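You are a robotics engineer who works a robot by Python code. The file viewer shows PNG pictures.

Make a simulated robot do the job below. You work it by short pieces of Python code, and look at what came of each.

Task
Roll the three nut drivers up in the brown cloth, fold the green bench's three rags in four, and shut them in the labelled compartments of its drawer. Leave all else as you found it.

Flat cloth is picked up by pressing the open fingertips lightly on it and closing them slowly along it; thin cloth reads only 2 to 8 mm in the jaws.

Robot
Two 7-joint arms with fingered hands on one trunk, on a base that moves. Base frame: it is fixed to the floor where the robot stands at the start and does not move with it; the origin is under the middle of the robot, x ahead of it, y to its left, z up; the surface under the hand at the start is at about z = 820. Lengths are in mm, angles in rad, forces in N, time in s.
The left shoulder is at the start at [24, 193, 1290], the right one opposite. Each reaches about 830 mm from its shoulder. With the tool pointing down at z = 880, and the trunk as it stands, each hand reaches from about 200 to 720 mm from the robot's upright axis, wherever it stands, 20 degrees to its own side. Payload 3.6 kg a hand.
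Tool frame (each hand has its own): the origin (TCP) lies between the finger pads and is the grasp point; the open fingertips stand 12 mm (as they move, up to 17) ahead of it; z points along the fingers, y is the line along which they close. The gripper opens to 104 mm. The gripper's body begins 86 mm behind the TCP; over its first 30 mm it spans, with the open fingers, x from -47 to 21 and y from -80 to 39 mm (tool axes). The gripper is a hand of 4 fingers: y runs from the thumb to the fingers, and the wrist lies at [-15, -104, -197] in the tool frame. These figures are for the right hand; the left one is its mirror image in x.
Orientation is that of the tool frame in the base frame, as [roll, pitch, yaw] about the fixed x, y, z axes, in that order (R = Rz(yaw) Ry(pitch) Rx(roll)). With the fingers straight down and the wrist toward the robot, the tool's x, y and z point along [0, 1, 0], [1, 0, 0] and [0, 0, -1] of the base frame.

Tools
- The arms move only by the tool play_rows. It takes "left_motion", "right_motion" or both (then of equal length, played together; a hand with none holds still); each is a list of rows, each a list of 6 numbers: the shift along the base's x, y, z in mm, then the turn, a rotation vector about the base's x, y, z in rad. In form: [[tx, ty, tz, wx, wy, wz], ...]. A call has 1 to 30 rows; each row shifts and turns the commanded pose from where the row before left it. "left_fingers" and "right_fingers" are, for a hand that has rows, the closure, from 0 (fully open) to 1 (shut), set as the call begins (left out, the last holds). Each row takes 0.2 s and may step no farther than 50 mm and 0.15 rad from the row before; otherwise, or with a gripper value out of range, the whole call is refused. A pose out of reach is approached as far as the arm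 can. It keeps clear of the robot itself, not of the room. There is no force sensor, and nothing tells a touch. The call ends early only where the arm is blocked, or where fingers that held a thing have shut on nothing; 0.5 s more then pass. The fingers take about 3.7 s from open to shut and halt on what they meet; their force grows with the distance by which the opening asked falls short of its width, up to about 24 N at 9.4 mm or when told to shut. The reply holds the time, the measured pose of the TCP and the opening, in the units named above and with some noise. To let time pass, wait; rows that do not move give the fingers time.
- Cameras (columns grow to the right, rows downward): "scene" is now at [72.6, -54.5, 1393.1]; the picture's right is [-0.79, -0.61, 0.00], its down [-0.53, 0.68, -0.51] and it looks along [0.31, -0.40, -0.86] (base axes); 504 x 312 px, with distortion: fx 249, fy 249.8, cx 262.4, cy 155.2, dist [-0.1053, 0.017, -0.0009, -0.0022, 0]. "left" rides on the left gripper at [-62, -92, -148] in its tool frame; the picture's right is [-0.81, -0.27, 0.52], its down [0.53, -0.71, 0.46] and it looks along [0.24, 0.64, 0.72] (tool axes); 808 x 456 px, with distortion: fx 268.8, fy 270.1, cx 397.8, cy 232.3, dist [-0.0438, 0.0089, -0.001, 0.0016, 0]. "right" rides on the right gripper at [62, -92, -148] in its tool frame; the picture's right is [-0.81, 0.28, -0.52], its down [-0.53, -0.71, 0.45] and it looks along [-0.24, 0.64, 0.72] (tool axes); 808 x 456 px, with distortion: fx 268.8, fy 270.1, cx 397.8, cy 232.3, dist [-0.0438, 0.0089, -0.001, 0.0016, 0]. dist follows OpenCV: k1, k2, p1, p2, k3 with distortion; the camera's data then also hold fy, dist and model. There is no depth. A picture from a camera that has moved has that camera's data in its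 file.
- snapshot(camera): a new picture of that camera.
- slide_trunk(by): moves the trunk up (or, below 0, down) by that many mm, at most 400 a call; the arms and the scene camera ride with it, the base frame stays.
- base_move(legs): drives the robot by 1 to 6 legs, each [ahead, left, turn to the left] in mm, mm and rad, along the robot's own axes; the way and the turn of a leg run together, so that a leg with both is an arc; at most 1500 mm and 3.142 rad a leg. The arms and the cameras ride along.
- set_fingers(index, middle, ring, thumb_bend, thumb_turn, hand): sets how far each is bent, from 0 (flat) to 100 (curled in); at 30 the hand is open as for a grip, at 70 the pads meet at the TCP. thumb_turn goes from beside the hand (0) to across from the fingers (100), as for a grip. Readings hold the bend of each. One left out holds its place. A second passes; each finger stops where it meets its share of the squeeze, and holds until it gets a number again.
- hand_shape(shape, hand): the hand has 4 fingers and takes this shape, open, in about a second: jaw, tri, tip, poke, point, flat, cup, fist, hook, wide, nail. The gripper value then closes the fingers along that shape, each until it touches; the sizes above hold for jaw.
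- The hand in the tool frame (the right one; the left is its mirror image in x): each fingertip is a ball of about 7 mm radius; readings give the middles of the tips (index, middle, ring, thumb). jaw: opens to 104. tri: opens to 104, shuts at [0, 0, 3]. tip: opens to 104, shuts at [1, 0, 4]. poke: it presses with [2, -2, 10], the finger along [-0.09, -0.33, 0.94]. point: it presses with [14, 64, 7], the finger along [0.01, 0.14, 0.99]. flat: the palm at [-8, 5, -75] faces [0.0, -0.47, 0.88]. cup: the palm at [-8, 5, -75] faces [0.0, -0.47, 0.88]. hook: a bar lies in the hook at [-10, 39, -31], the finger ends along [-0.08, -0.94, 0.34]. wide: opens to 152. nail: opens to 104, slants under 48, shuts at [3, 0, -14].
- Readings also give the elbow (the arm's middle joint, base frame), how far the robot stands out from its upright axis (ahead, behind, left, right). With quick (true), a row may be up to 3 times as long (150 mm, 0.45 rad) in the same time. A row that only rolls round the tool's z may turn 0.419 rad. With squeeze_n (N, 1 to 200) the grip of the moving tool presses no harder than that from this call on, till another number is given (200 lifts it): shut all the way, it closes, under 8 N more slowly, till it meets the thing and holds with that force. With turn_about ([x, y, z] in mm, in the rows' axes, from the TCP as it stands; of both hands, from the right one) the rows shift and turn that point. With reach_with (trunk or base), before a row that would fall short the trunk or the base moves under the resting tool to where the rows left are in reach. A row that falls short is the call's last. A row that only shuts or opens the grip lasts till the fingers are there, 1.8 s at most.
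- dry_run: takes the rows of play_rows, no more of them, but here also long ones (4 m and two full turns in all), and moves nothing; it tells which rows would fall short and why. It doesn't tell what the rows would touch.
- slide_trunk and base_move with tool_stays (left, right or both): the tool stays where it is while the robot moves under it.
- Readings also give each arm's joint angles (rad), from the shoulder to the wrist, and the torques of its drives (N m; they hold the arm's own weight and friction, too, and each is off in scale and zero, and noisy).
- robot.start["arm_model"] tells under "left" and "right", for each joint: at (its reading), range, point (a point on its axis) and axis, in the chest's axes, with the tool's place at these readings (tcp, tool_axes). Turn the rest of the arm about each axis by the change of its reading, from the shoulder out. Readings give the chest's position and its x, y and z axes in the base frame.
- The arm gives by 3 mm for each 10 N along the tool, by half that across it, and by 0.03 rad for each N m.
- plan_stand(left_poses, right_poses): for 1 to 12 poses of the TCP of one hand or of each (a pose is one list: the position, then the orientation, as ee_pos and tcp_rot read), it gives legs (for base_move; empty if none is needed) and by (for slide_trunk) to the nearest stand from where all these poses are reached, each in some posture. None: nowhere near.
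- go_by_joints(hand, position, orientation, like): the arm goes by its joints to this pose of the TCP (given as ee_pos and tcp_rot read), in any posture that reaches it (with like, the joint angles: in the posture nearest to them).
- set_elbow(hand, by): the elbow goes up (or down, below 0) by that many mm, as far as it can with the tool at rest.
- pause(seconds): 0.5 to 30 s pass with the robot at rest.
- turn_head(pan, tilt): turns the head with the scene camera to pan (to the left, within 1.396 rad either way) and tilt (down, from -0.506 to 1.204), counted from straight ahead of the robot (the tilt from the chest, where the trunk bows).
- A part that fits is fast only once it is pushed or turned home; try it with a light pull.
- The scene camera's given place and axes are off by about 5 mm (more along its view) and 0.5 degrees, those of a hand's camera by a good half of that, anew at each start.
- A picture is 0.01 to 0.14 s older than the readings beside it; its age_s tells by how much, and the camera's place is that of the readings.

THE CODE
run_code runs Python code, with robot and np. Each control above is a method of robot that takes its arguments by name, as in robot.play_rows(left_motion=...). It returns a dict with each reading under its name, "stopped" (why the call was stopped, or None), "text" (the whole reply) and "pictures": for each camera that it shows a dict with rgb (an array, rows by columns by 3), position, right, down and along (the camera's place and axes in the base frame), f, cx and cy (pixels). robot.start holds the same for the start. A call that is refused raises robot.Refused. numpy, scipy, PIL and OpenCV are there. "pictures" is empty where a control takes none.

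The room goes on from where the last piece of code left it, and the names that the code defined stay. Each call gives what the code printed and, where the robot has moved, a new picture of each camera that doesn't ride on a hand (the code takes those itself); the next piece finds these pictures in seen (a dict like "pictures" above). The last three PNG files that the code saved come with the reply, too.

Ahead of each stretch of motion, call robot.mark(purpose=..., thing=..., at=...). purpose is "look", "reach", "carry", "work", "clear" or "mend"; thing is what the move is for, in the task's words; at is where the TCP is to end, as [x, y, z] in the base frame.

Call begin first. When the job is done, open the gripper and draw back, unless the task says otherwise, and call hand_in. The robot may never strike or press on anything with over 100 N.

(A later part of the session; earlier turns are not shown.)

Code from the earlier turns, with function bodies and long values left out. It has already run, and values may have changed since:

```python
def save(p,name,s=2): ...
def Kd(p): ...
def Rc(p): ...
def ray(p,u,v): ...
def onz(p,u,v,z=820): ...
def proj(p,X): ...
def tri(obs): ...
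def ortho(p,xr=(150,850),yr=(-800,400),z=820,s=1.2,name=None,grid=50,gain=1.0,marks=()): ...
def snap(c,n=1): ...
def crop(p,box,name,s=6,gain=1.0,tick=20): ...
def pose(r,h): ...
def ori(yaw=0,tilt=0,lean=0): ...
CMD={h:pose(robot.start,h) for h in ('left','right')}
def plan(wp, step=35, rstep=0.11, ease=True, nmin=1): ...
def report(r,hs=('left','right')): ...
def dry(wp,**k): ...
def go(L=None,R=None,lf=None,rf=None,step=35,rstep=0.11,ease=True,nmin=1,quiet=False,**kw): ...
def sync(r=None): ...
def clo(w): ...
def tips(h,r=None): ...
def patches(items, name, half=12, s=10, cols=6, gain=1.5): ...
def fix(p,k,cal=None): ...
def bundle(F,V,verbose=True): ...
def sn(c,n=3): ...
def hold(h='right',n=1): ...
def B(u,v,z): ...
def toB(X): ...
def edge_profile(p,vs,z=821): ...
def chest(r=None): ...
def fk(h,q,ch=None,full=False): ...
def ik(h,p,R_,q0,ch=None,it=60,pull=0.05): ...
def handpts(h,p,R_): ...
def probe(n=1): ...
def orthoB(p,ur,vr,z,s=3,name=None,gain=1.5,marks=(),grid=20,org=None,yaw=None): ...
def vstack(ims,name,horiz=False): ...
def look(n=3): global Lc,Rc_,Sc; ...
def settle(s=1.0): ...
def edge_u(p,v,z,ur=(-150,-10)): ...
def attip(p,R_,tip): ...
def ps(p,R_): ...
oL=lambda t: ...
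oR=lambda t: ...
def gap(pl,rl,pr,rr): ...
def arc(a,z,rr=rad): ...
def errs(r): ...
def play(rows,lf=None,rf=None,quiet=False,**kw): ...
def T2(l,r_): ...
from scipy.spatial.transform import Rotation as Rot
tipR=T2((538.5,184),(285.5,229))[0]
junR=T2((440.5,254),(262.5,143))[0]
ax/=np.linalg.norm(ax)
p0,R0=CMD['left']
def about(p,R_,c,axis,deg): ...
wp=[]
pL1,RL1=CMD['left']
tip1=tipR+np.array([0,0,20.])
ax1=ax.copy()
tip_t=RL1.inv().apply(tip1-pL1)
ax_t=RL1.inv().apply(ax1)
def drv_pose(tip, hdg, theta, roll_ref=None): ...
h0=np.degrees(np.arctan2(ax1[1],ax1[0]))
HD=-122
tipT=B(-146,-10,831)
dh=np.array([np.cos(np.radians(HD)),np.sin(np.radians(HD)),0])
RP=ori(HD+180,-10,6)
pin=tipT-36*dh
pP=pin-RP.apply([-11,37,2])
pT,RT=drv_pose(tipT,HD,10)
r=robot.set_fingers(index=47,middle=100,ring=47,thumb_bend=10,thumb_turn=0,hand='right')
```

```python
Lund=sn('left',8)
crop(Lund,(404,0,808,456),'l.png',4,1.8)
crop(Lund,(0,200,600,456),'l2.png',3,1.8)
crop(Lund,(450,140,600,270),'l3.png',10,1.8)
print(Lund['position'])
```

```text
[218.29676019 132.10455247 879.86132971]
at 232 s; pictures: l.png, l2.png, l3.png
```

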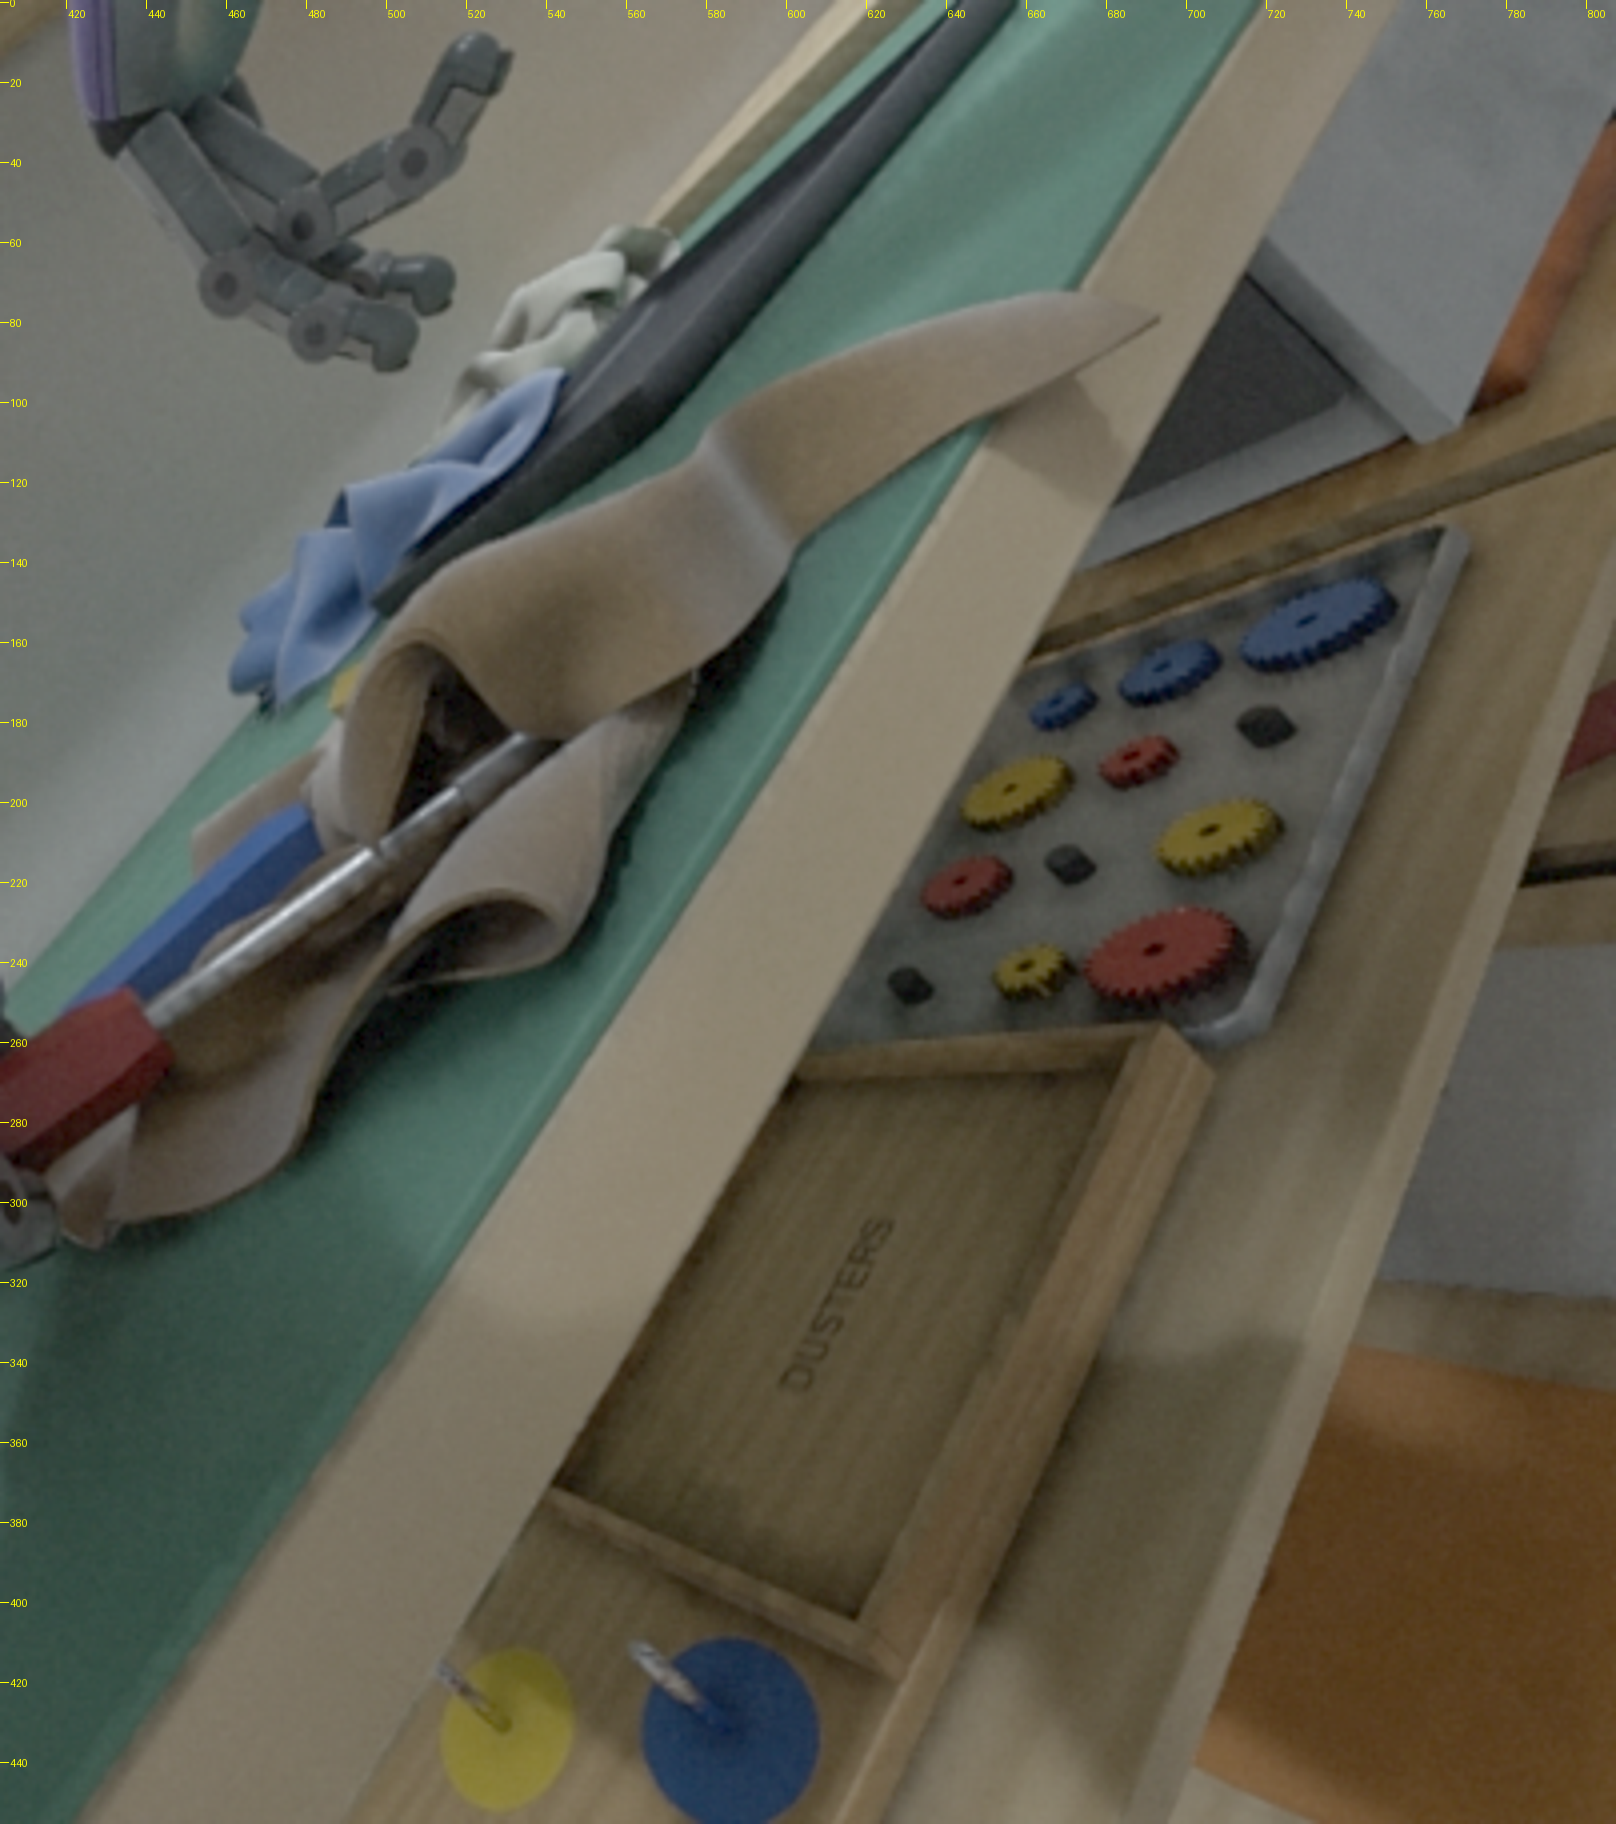

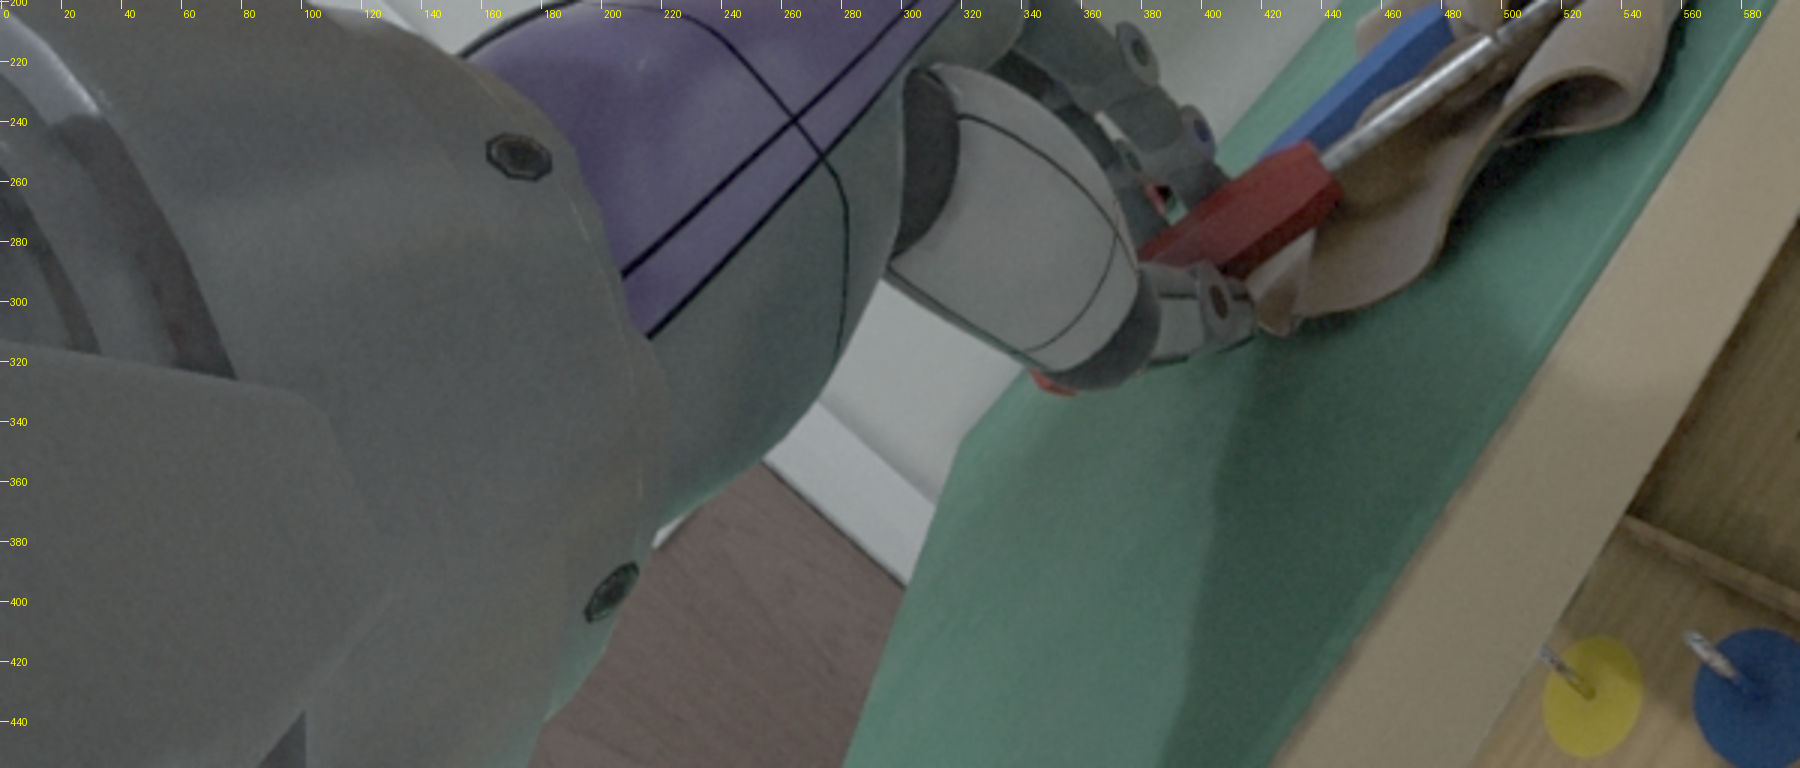

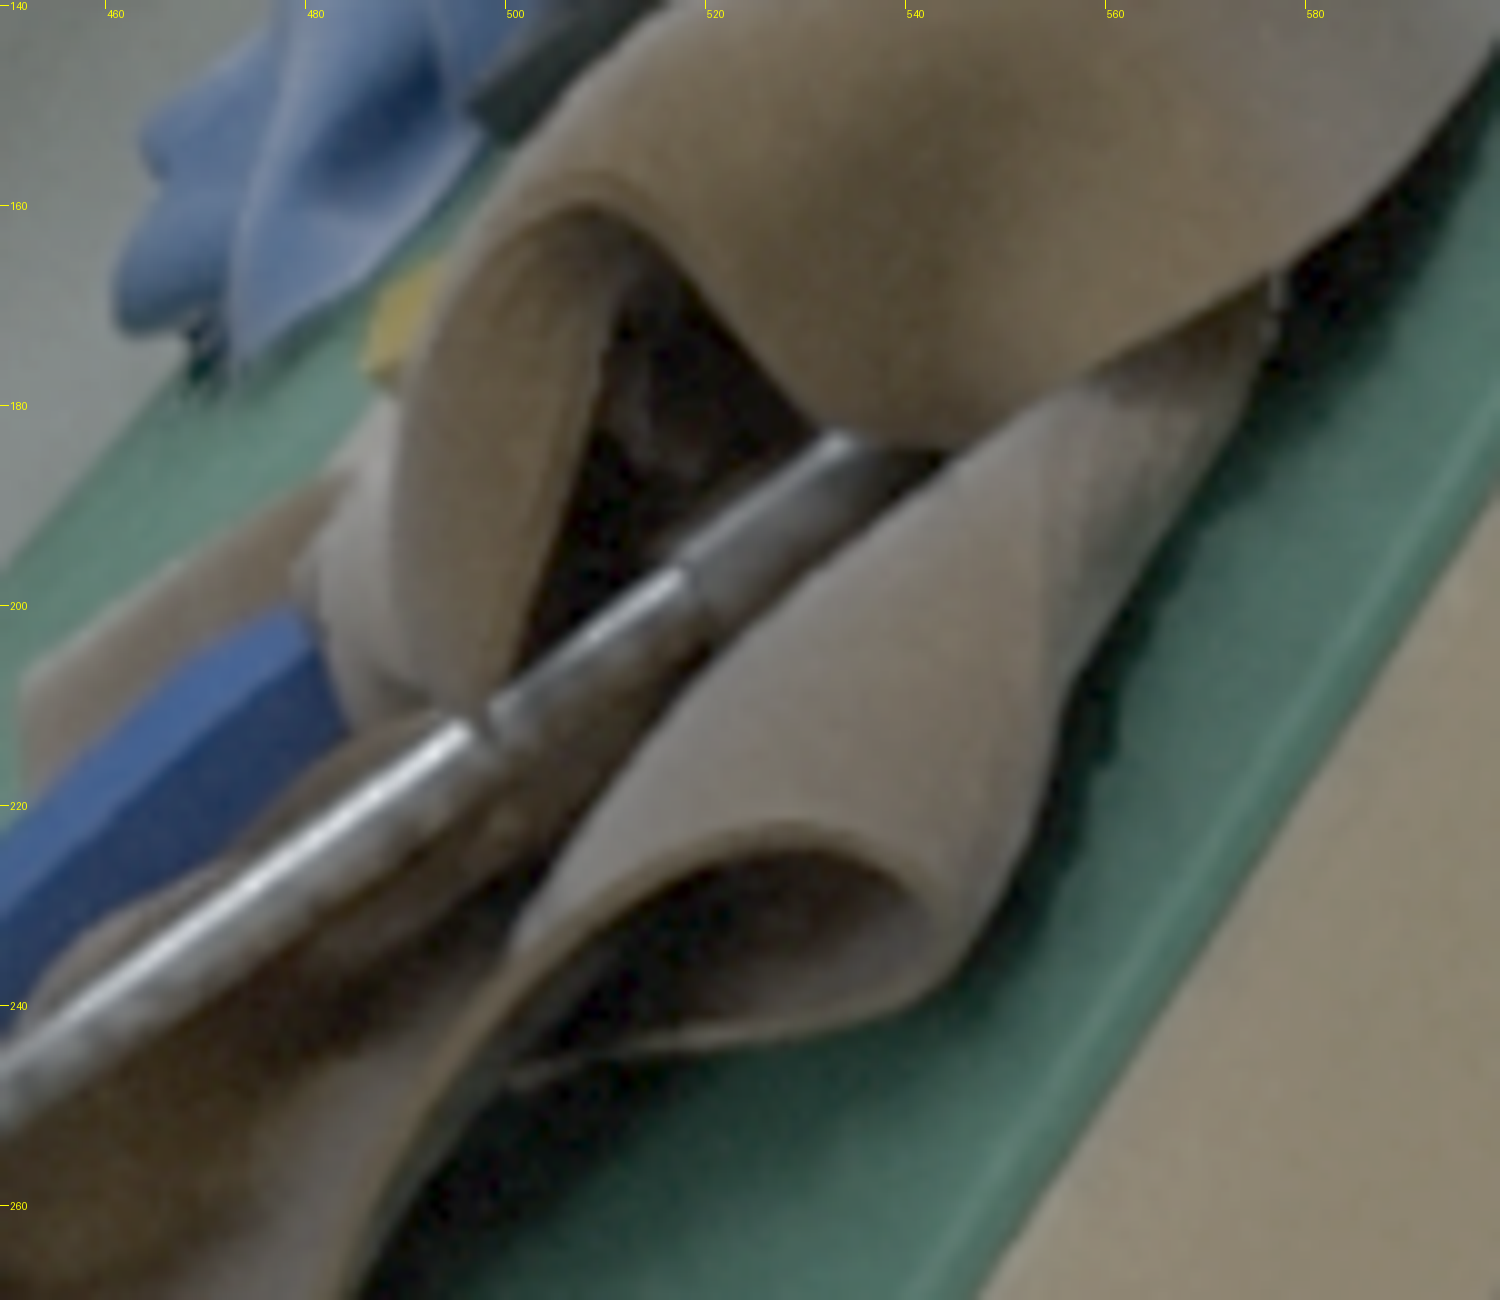

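```python
s_=robot.snapshot(camera='right'); print([k for k in s_.keys()])
print(s_.get('right_bend'),s_.get('right_fingertips'))
look(3)
junR2=T2((440.5,254),(197.5,135))[0]; print('junction',toB(junR2))
pT_,RT_=CMD['left']; tp=pT_+RT_.apply(tip_t); a2=RT_.apply(ax_t); print('tip pred',toB(tp),'junction pred',toB(tp-75*a2))
for s in (0,20,30,35,40,75): print(s,proj(Lc,tp-s*a2),proj(Rc_,tp-s*a2))
a=orthoB(Rc_,(-210,60),(-140,140),830,3,None,2.0,marks=[tp,tp-35*a2])
b=orthoB(Sc,(-210,60),(-140,140),830,3,None,1.8,marks=[tp,tp-35*a2])
vstack([a,b],'o.png',True)
```

```text
['stopped', 'text', 'taken', 'pictures']
None None
junction [-114.22310137   56.62368093  843.58129969]
tip pred [-146.  -10.  831.] junction pred [-115.13609495   57.10294227  844.02361333]
0 [538.21201744 183.8644693 ] [221.77575323 220.55476498]
20 [511.07225533 203.42549598] [214.62031815 197.18680263]
30 [497.79906763 212.97136135] [211.10667009 185.5833961 ]
35 [491.23872012 217.68408051] [209.36579993 179.80363627]
40 [484.73004857 222.35606475] [207.63549103 174.03911361]
75 [440.66774356 253.8857907 ] [195.80972341 134.14468742]
at 232 s; pictures: o.png
```

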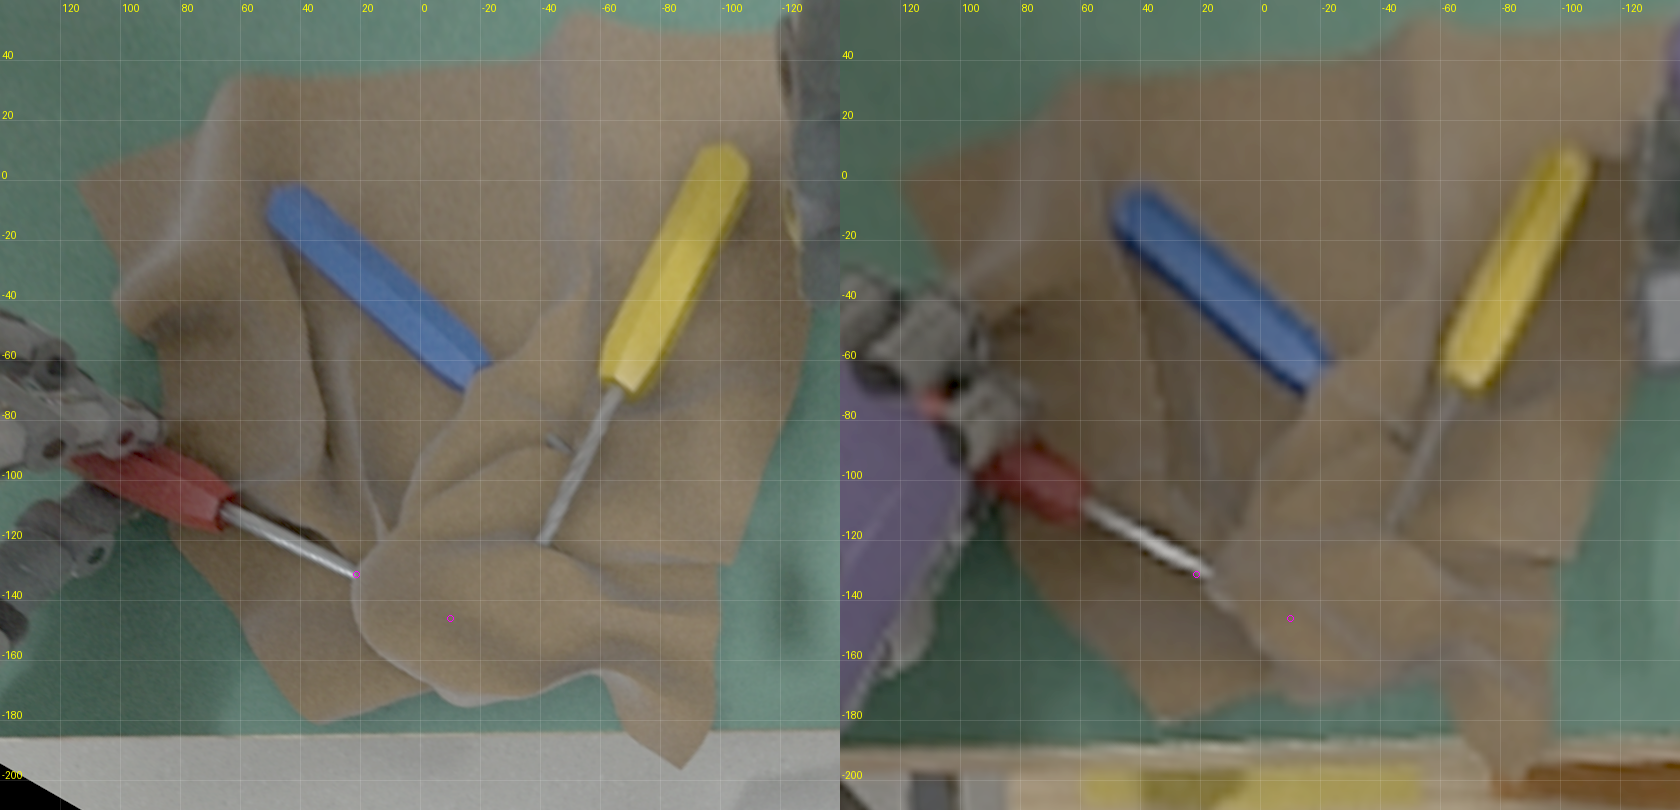

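```python
def fork_pose(pt,hdg,tilt=-10,lean=6):
    R_=ori(hdg+180,tilt,lean); return np.array(pt)-R_.apply([-11,37,2.1]),R_
r=robot.set_fingers(middle=90,thumb_bend=10,thumb_turn=0,hand='right'); LAST=r
print(r['right_bend'],r['right_fingertips'])
tp0=tp.copy()
pin=tp0-55*dh; pin[2]=880
pF,RF=fork_pose(pin,HD)
print((pF+RF.apply(np.array(r['right_fingertips']))).round(1))
print(gap(*CMD['left'],pF,RF))
```

```text
[47.0, 88.0, 47.0, 13.0, 49.0] [[5.9, 36.9, 3.8], [-8.6, -15.0, -35.0], [-28.1, 36.9, 0.4], [70.7, -68.3, -27.9]]
[[356.5  51.6 880.1]
 [341.7  -7.  907.6]
 [385.5  33.5 879.9]
 [246.2  -9.5 899.5]]
(np.float64(51.0), np.float64(233.0))
at 234 s; pictures: scene
```

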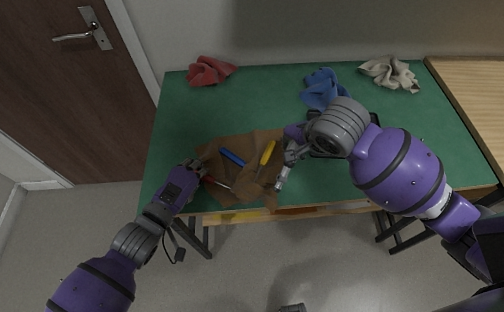

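```python
pin=tp0-46*dh; pin[2]=852
pF,RF=fork_pose(pin,HD,-12,6)
robot.mark(purpose='mend',thing='brown cloth (pin it beside the red shaft)',at=[float(x) for x in pF])
pm=pF+np.array([-3,-10,50])
r=go(R=[(pm,RF),(pF,RF)],step=25,rstep=0.14)
print(r['right_bend'],r['right_fingertips']); print(toB(tips('right')[0]),toB(tips('right')[2]))
look(3)
crop(Lc,(380,80,640,330),'l.png',5,1.8)
crop(Rc_,(200,100,600,400),'r.png',4,2.0)
```

```text
right pos [337.3   9.5 847. ] err [-0.3  0.  -0.5] rerr [-0.3 -0.2  0.1] w 143.9 bend [47.0, 90.0, 47.0, 2.0, 5.0] elbow [99.0, -345.0, 1032.0]
["right joints allow a turn about the tool's z of: [1.047, -3.491]"]
[47.0, 90.0, 47.0, 2.0, 5.0] [[5.9, 36.9, 3.8], [-9.4, -14.3, -39.5], [-28.1, 36.9, 0.4], [106.3, -44.2, -87.7]]
[-142.62245651   38.83116305  851.47670205] [-111.53209044   24.65552129  851.49453442]
at 236 s; pictures: scene, l.png, r.png
```

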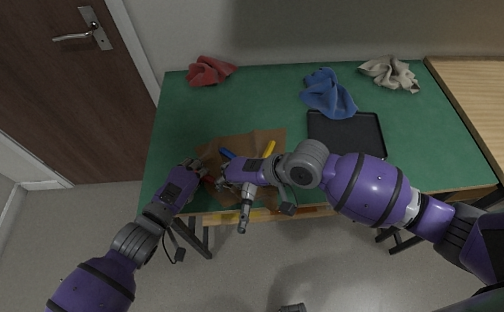

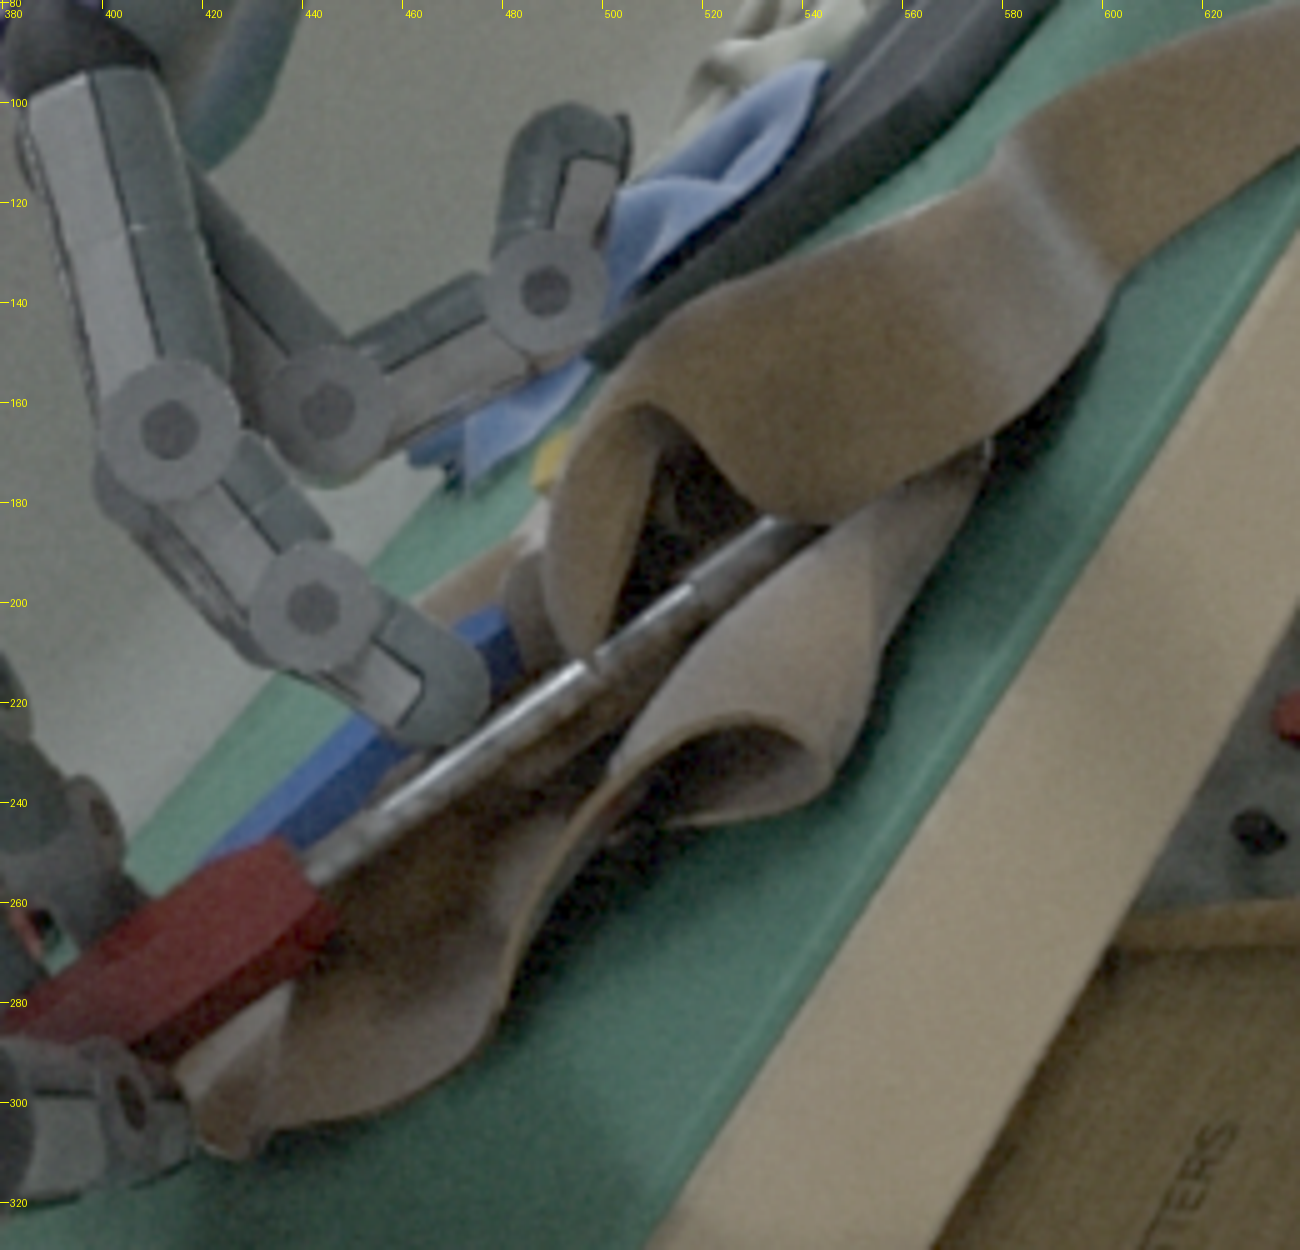

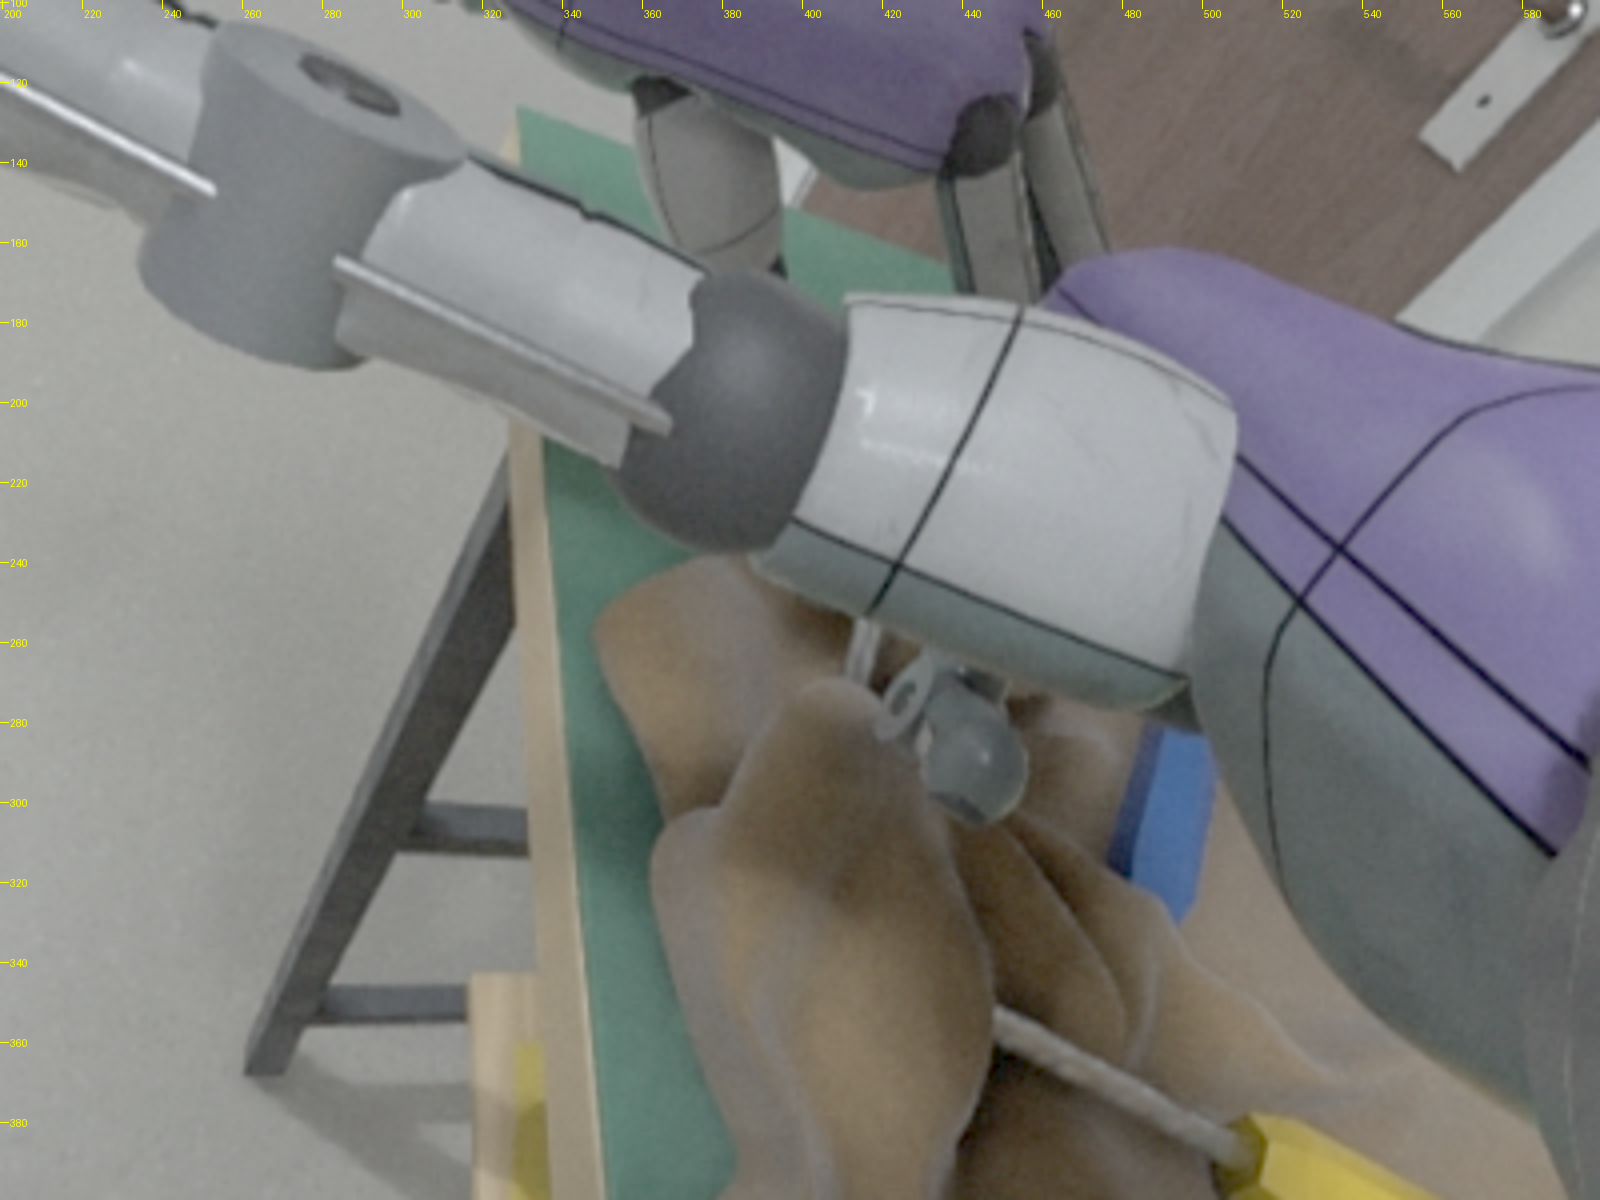

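```python
pR,RR=pose(LAST,'right')
def on_tool_x(px,x,p=None,pR=pR,RR=RR):
    p=Lc
    d_=ray(p,*px); 
    d_=d_ if np.ndim(d_)==1 else d_[1]
    o=RR.inv().apply(np.array(p['position'])-pR); dd=RR.inv().apply(d_)
    t=(x-o[0])/dd[0]; return (o+t*dd).round(1)
print('index DIP',on_tool_x((442,201),13),'index PIP',on_tool_x((414,165.5),14),'tip',on_tool_x((467,217),6))
print('mid DIP',on_tool_x((489,137),-3),'mid PIP',on_tool_x((445,161),-3),'mid PIP bottom',on_tool_x((455,170),-3), 'index top',on_tool_x((397,95),13))
```

```text
index DIP [ 13.   42.9 -12.4] index PIP [ 14.   44.3 -37.8] tip [ 6.  36.2  3.3]
mid DIP [ -3.   -2.  -28.1] mid PIP [ -3.   27.1 -32. ] mid PIP bottom [ -3.   25.3 -23.9] index top [ 13.   29.4 -76.3]
at 236 s; pictures: none, as the robot has not moved
```

```python
def fp(D,z,tilt=-12,lean=6):
    q=tp0-D*dh; q[2]=z; return fork_pose(q,HD,tilt,lean)
robot.mark(purpose='mend',thing='brown cloth (pin it beside the red shaft)',at=[float(x) for x in fp(39,826)[0]])
r=go(R=[fp(45,839),fp(39,835),fp(39,826)],step=6)
print(r['right_bend'],[toB(t).round(1) for t in tips('right')[[0,2]]]); report(r,('left',))
look(3)
crop(Lc,(380,80,640,330),'l.png',5,1.8)
```

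```text
right pos [334.5   4.  822.9] err [0.6 0.5 1.4] rerr [ 0.2 -0.5  0.1] w 143.9 bend [47.0, 90.0, 47.0, 2.0, 5.0] elbow [93.0, -346.0, 1031.0]
["right joints allow a turn about the tool's z of: [1.047, -3.491]"]
[47.0, 90.0, 47.0, 2.0, 5.0] [array([-144.7,   33. ,  827.7]), array([-113.6,   18.8,  827.7])]
left pos [400.7  90.6 852.9] err [-0.  -0.4 -0.9] rerr [ 0.2 -0.1  0.2] w 7.3 bend [65.0, 67.0, 68.0, 65.0, 100.0] elbow [-9.0, 350.0, 1019.0]
["right joints allow a turn about the tool's z of: [1.047, -3.491]"]
at 238 s; pictures: scene, l.png
```

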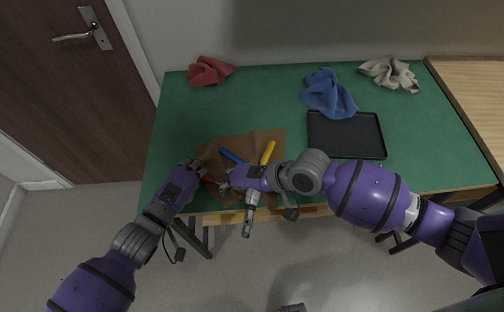

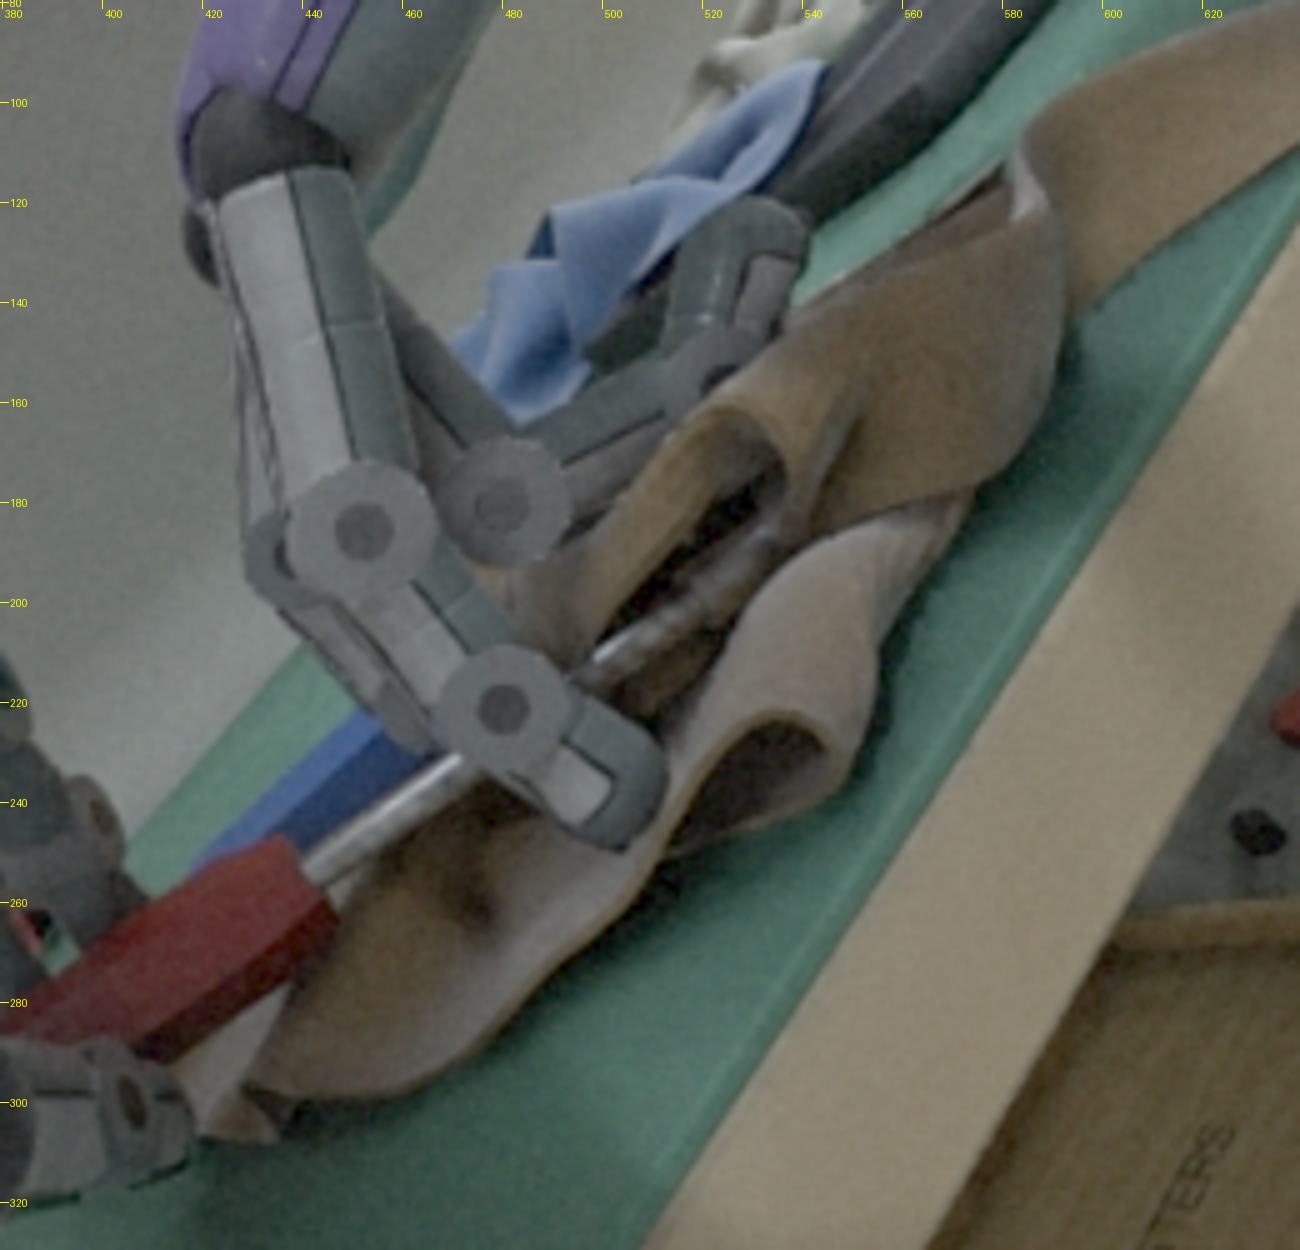

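```python
robot.mark(purpose='mend',thing='red nut driver (lever out of the pinned cloth)',at=[float(x) for x in drv_pose(tipT,HD,24)[0]])
r=go(R=[fp(39,816)],step=3)
print(r['right_bend'],[toB(t).round(1) for t in tips('right')[[0,2]]])
r=go(L=[drv_pose(tipT,HD,17),drv_pose(tipT,HD,24)],step=5,rstep=0.04)
report(r,('right',))
look(3)
crop(Lc,(380,80,640,330),'l.png',5,1.8)
```

```text
right pos [335.    4.3 821.4] err [1.1 0.8 9.9] rerr [ 1.2 -1.3  0.1] w 143.1 bend [48.0, 90.0, 47.0, 2.0, 5.0] elbow [91.0, -347.0, 1031.0]
["right joints allow a turn about the tool's z of: [1.047, -3.491]"]
[48.0, 90.0, 47.0, 2.0, 5.0] [array([-144.7,   32. ,  827.2]), array([-113.6,   18.5,  828. ])]
left pos [396.7  83.9 879.8] err [ 0.7  0.4 -0.3] rerr [-0.2 -0.2  0.2] w 7.3 bend [65.0, 67.0, 68.0, 65.0, 100.0] elbow [-27.0, 338.0, 1013.0]
["left joints allow a turn about the tool's z of: [4.712, -0.524]"]
right pos [335.1   4.5 821.1] err [1.2 1.  9.6] rerr [ 1.4 -1.6  0. ] w 143.1 bend [48.0, 90.0, 48.0, 2.0, 5.0] elbow [90.0, -347.0, 1031.0]
["left joints allow a turn about the tool's z of: [4.712, -0.524]"]
at 242 s; pictures: scene, l.png
```

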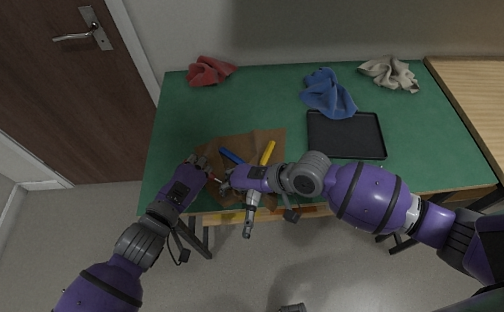

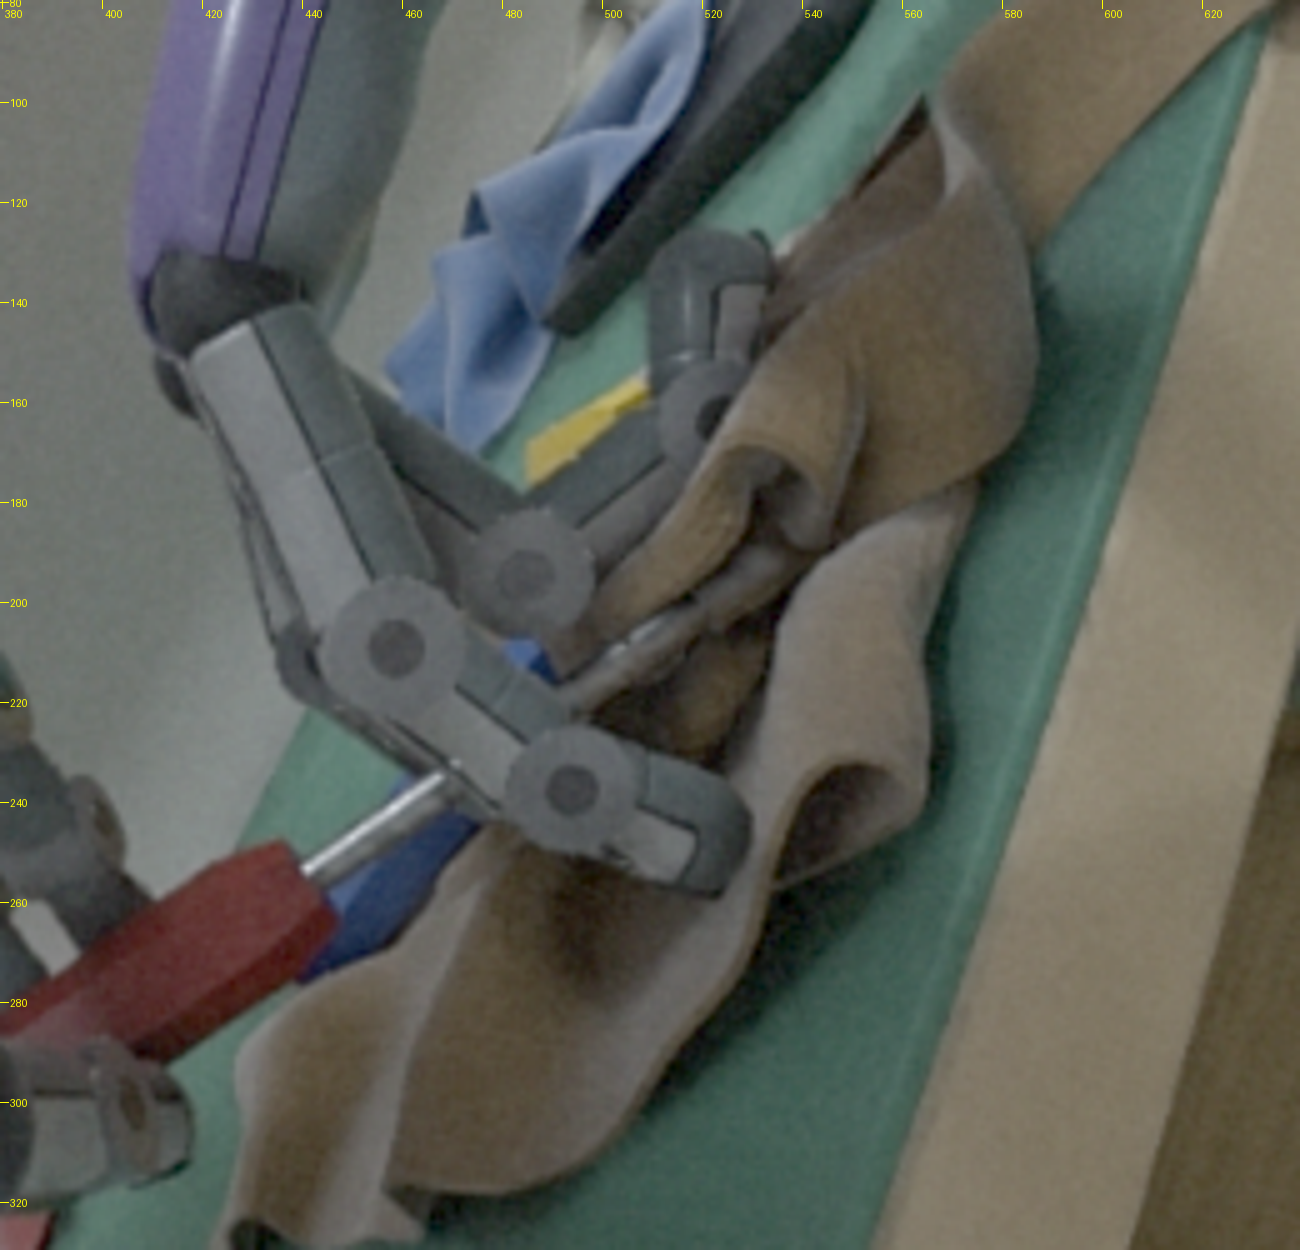

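```python
look(8)
crop(Lc,(460,165,560,255),'l.png',14,2.2)
crop(Rc_,(340,220,500,380),'r.png',8,2.2)
```

```text
at 242 s; pictures: l.png, r.png
```

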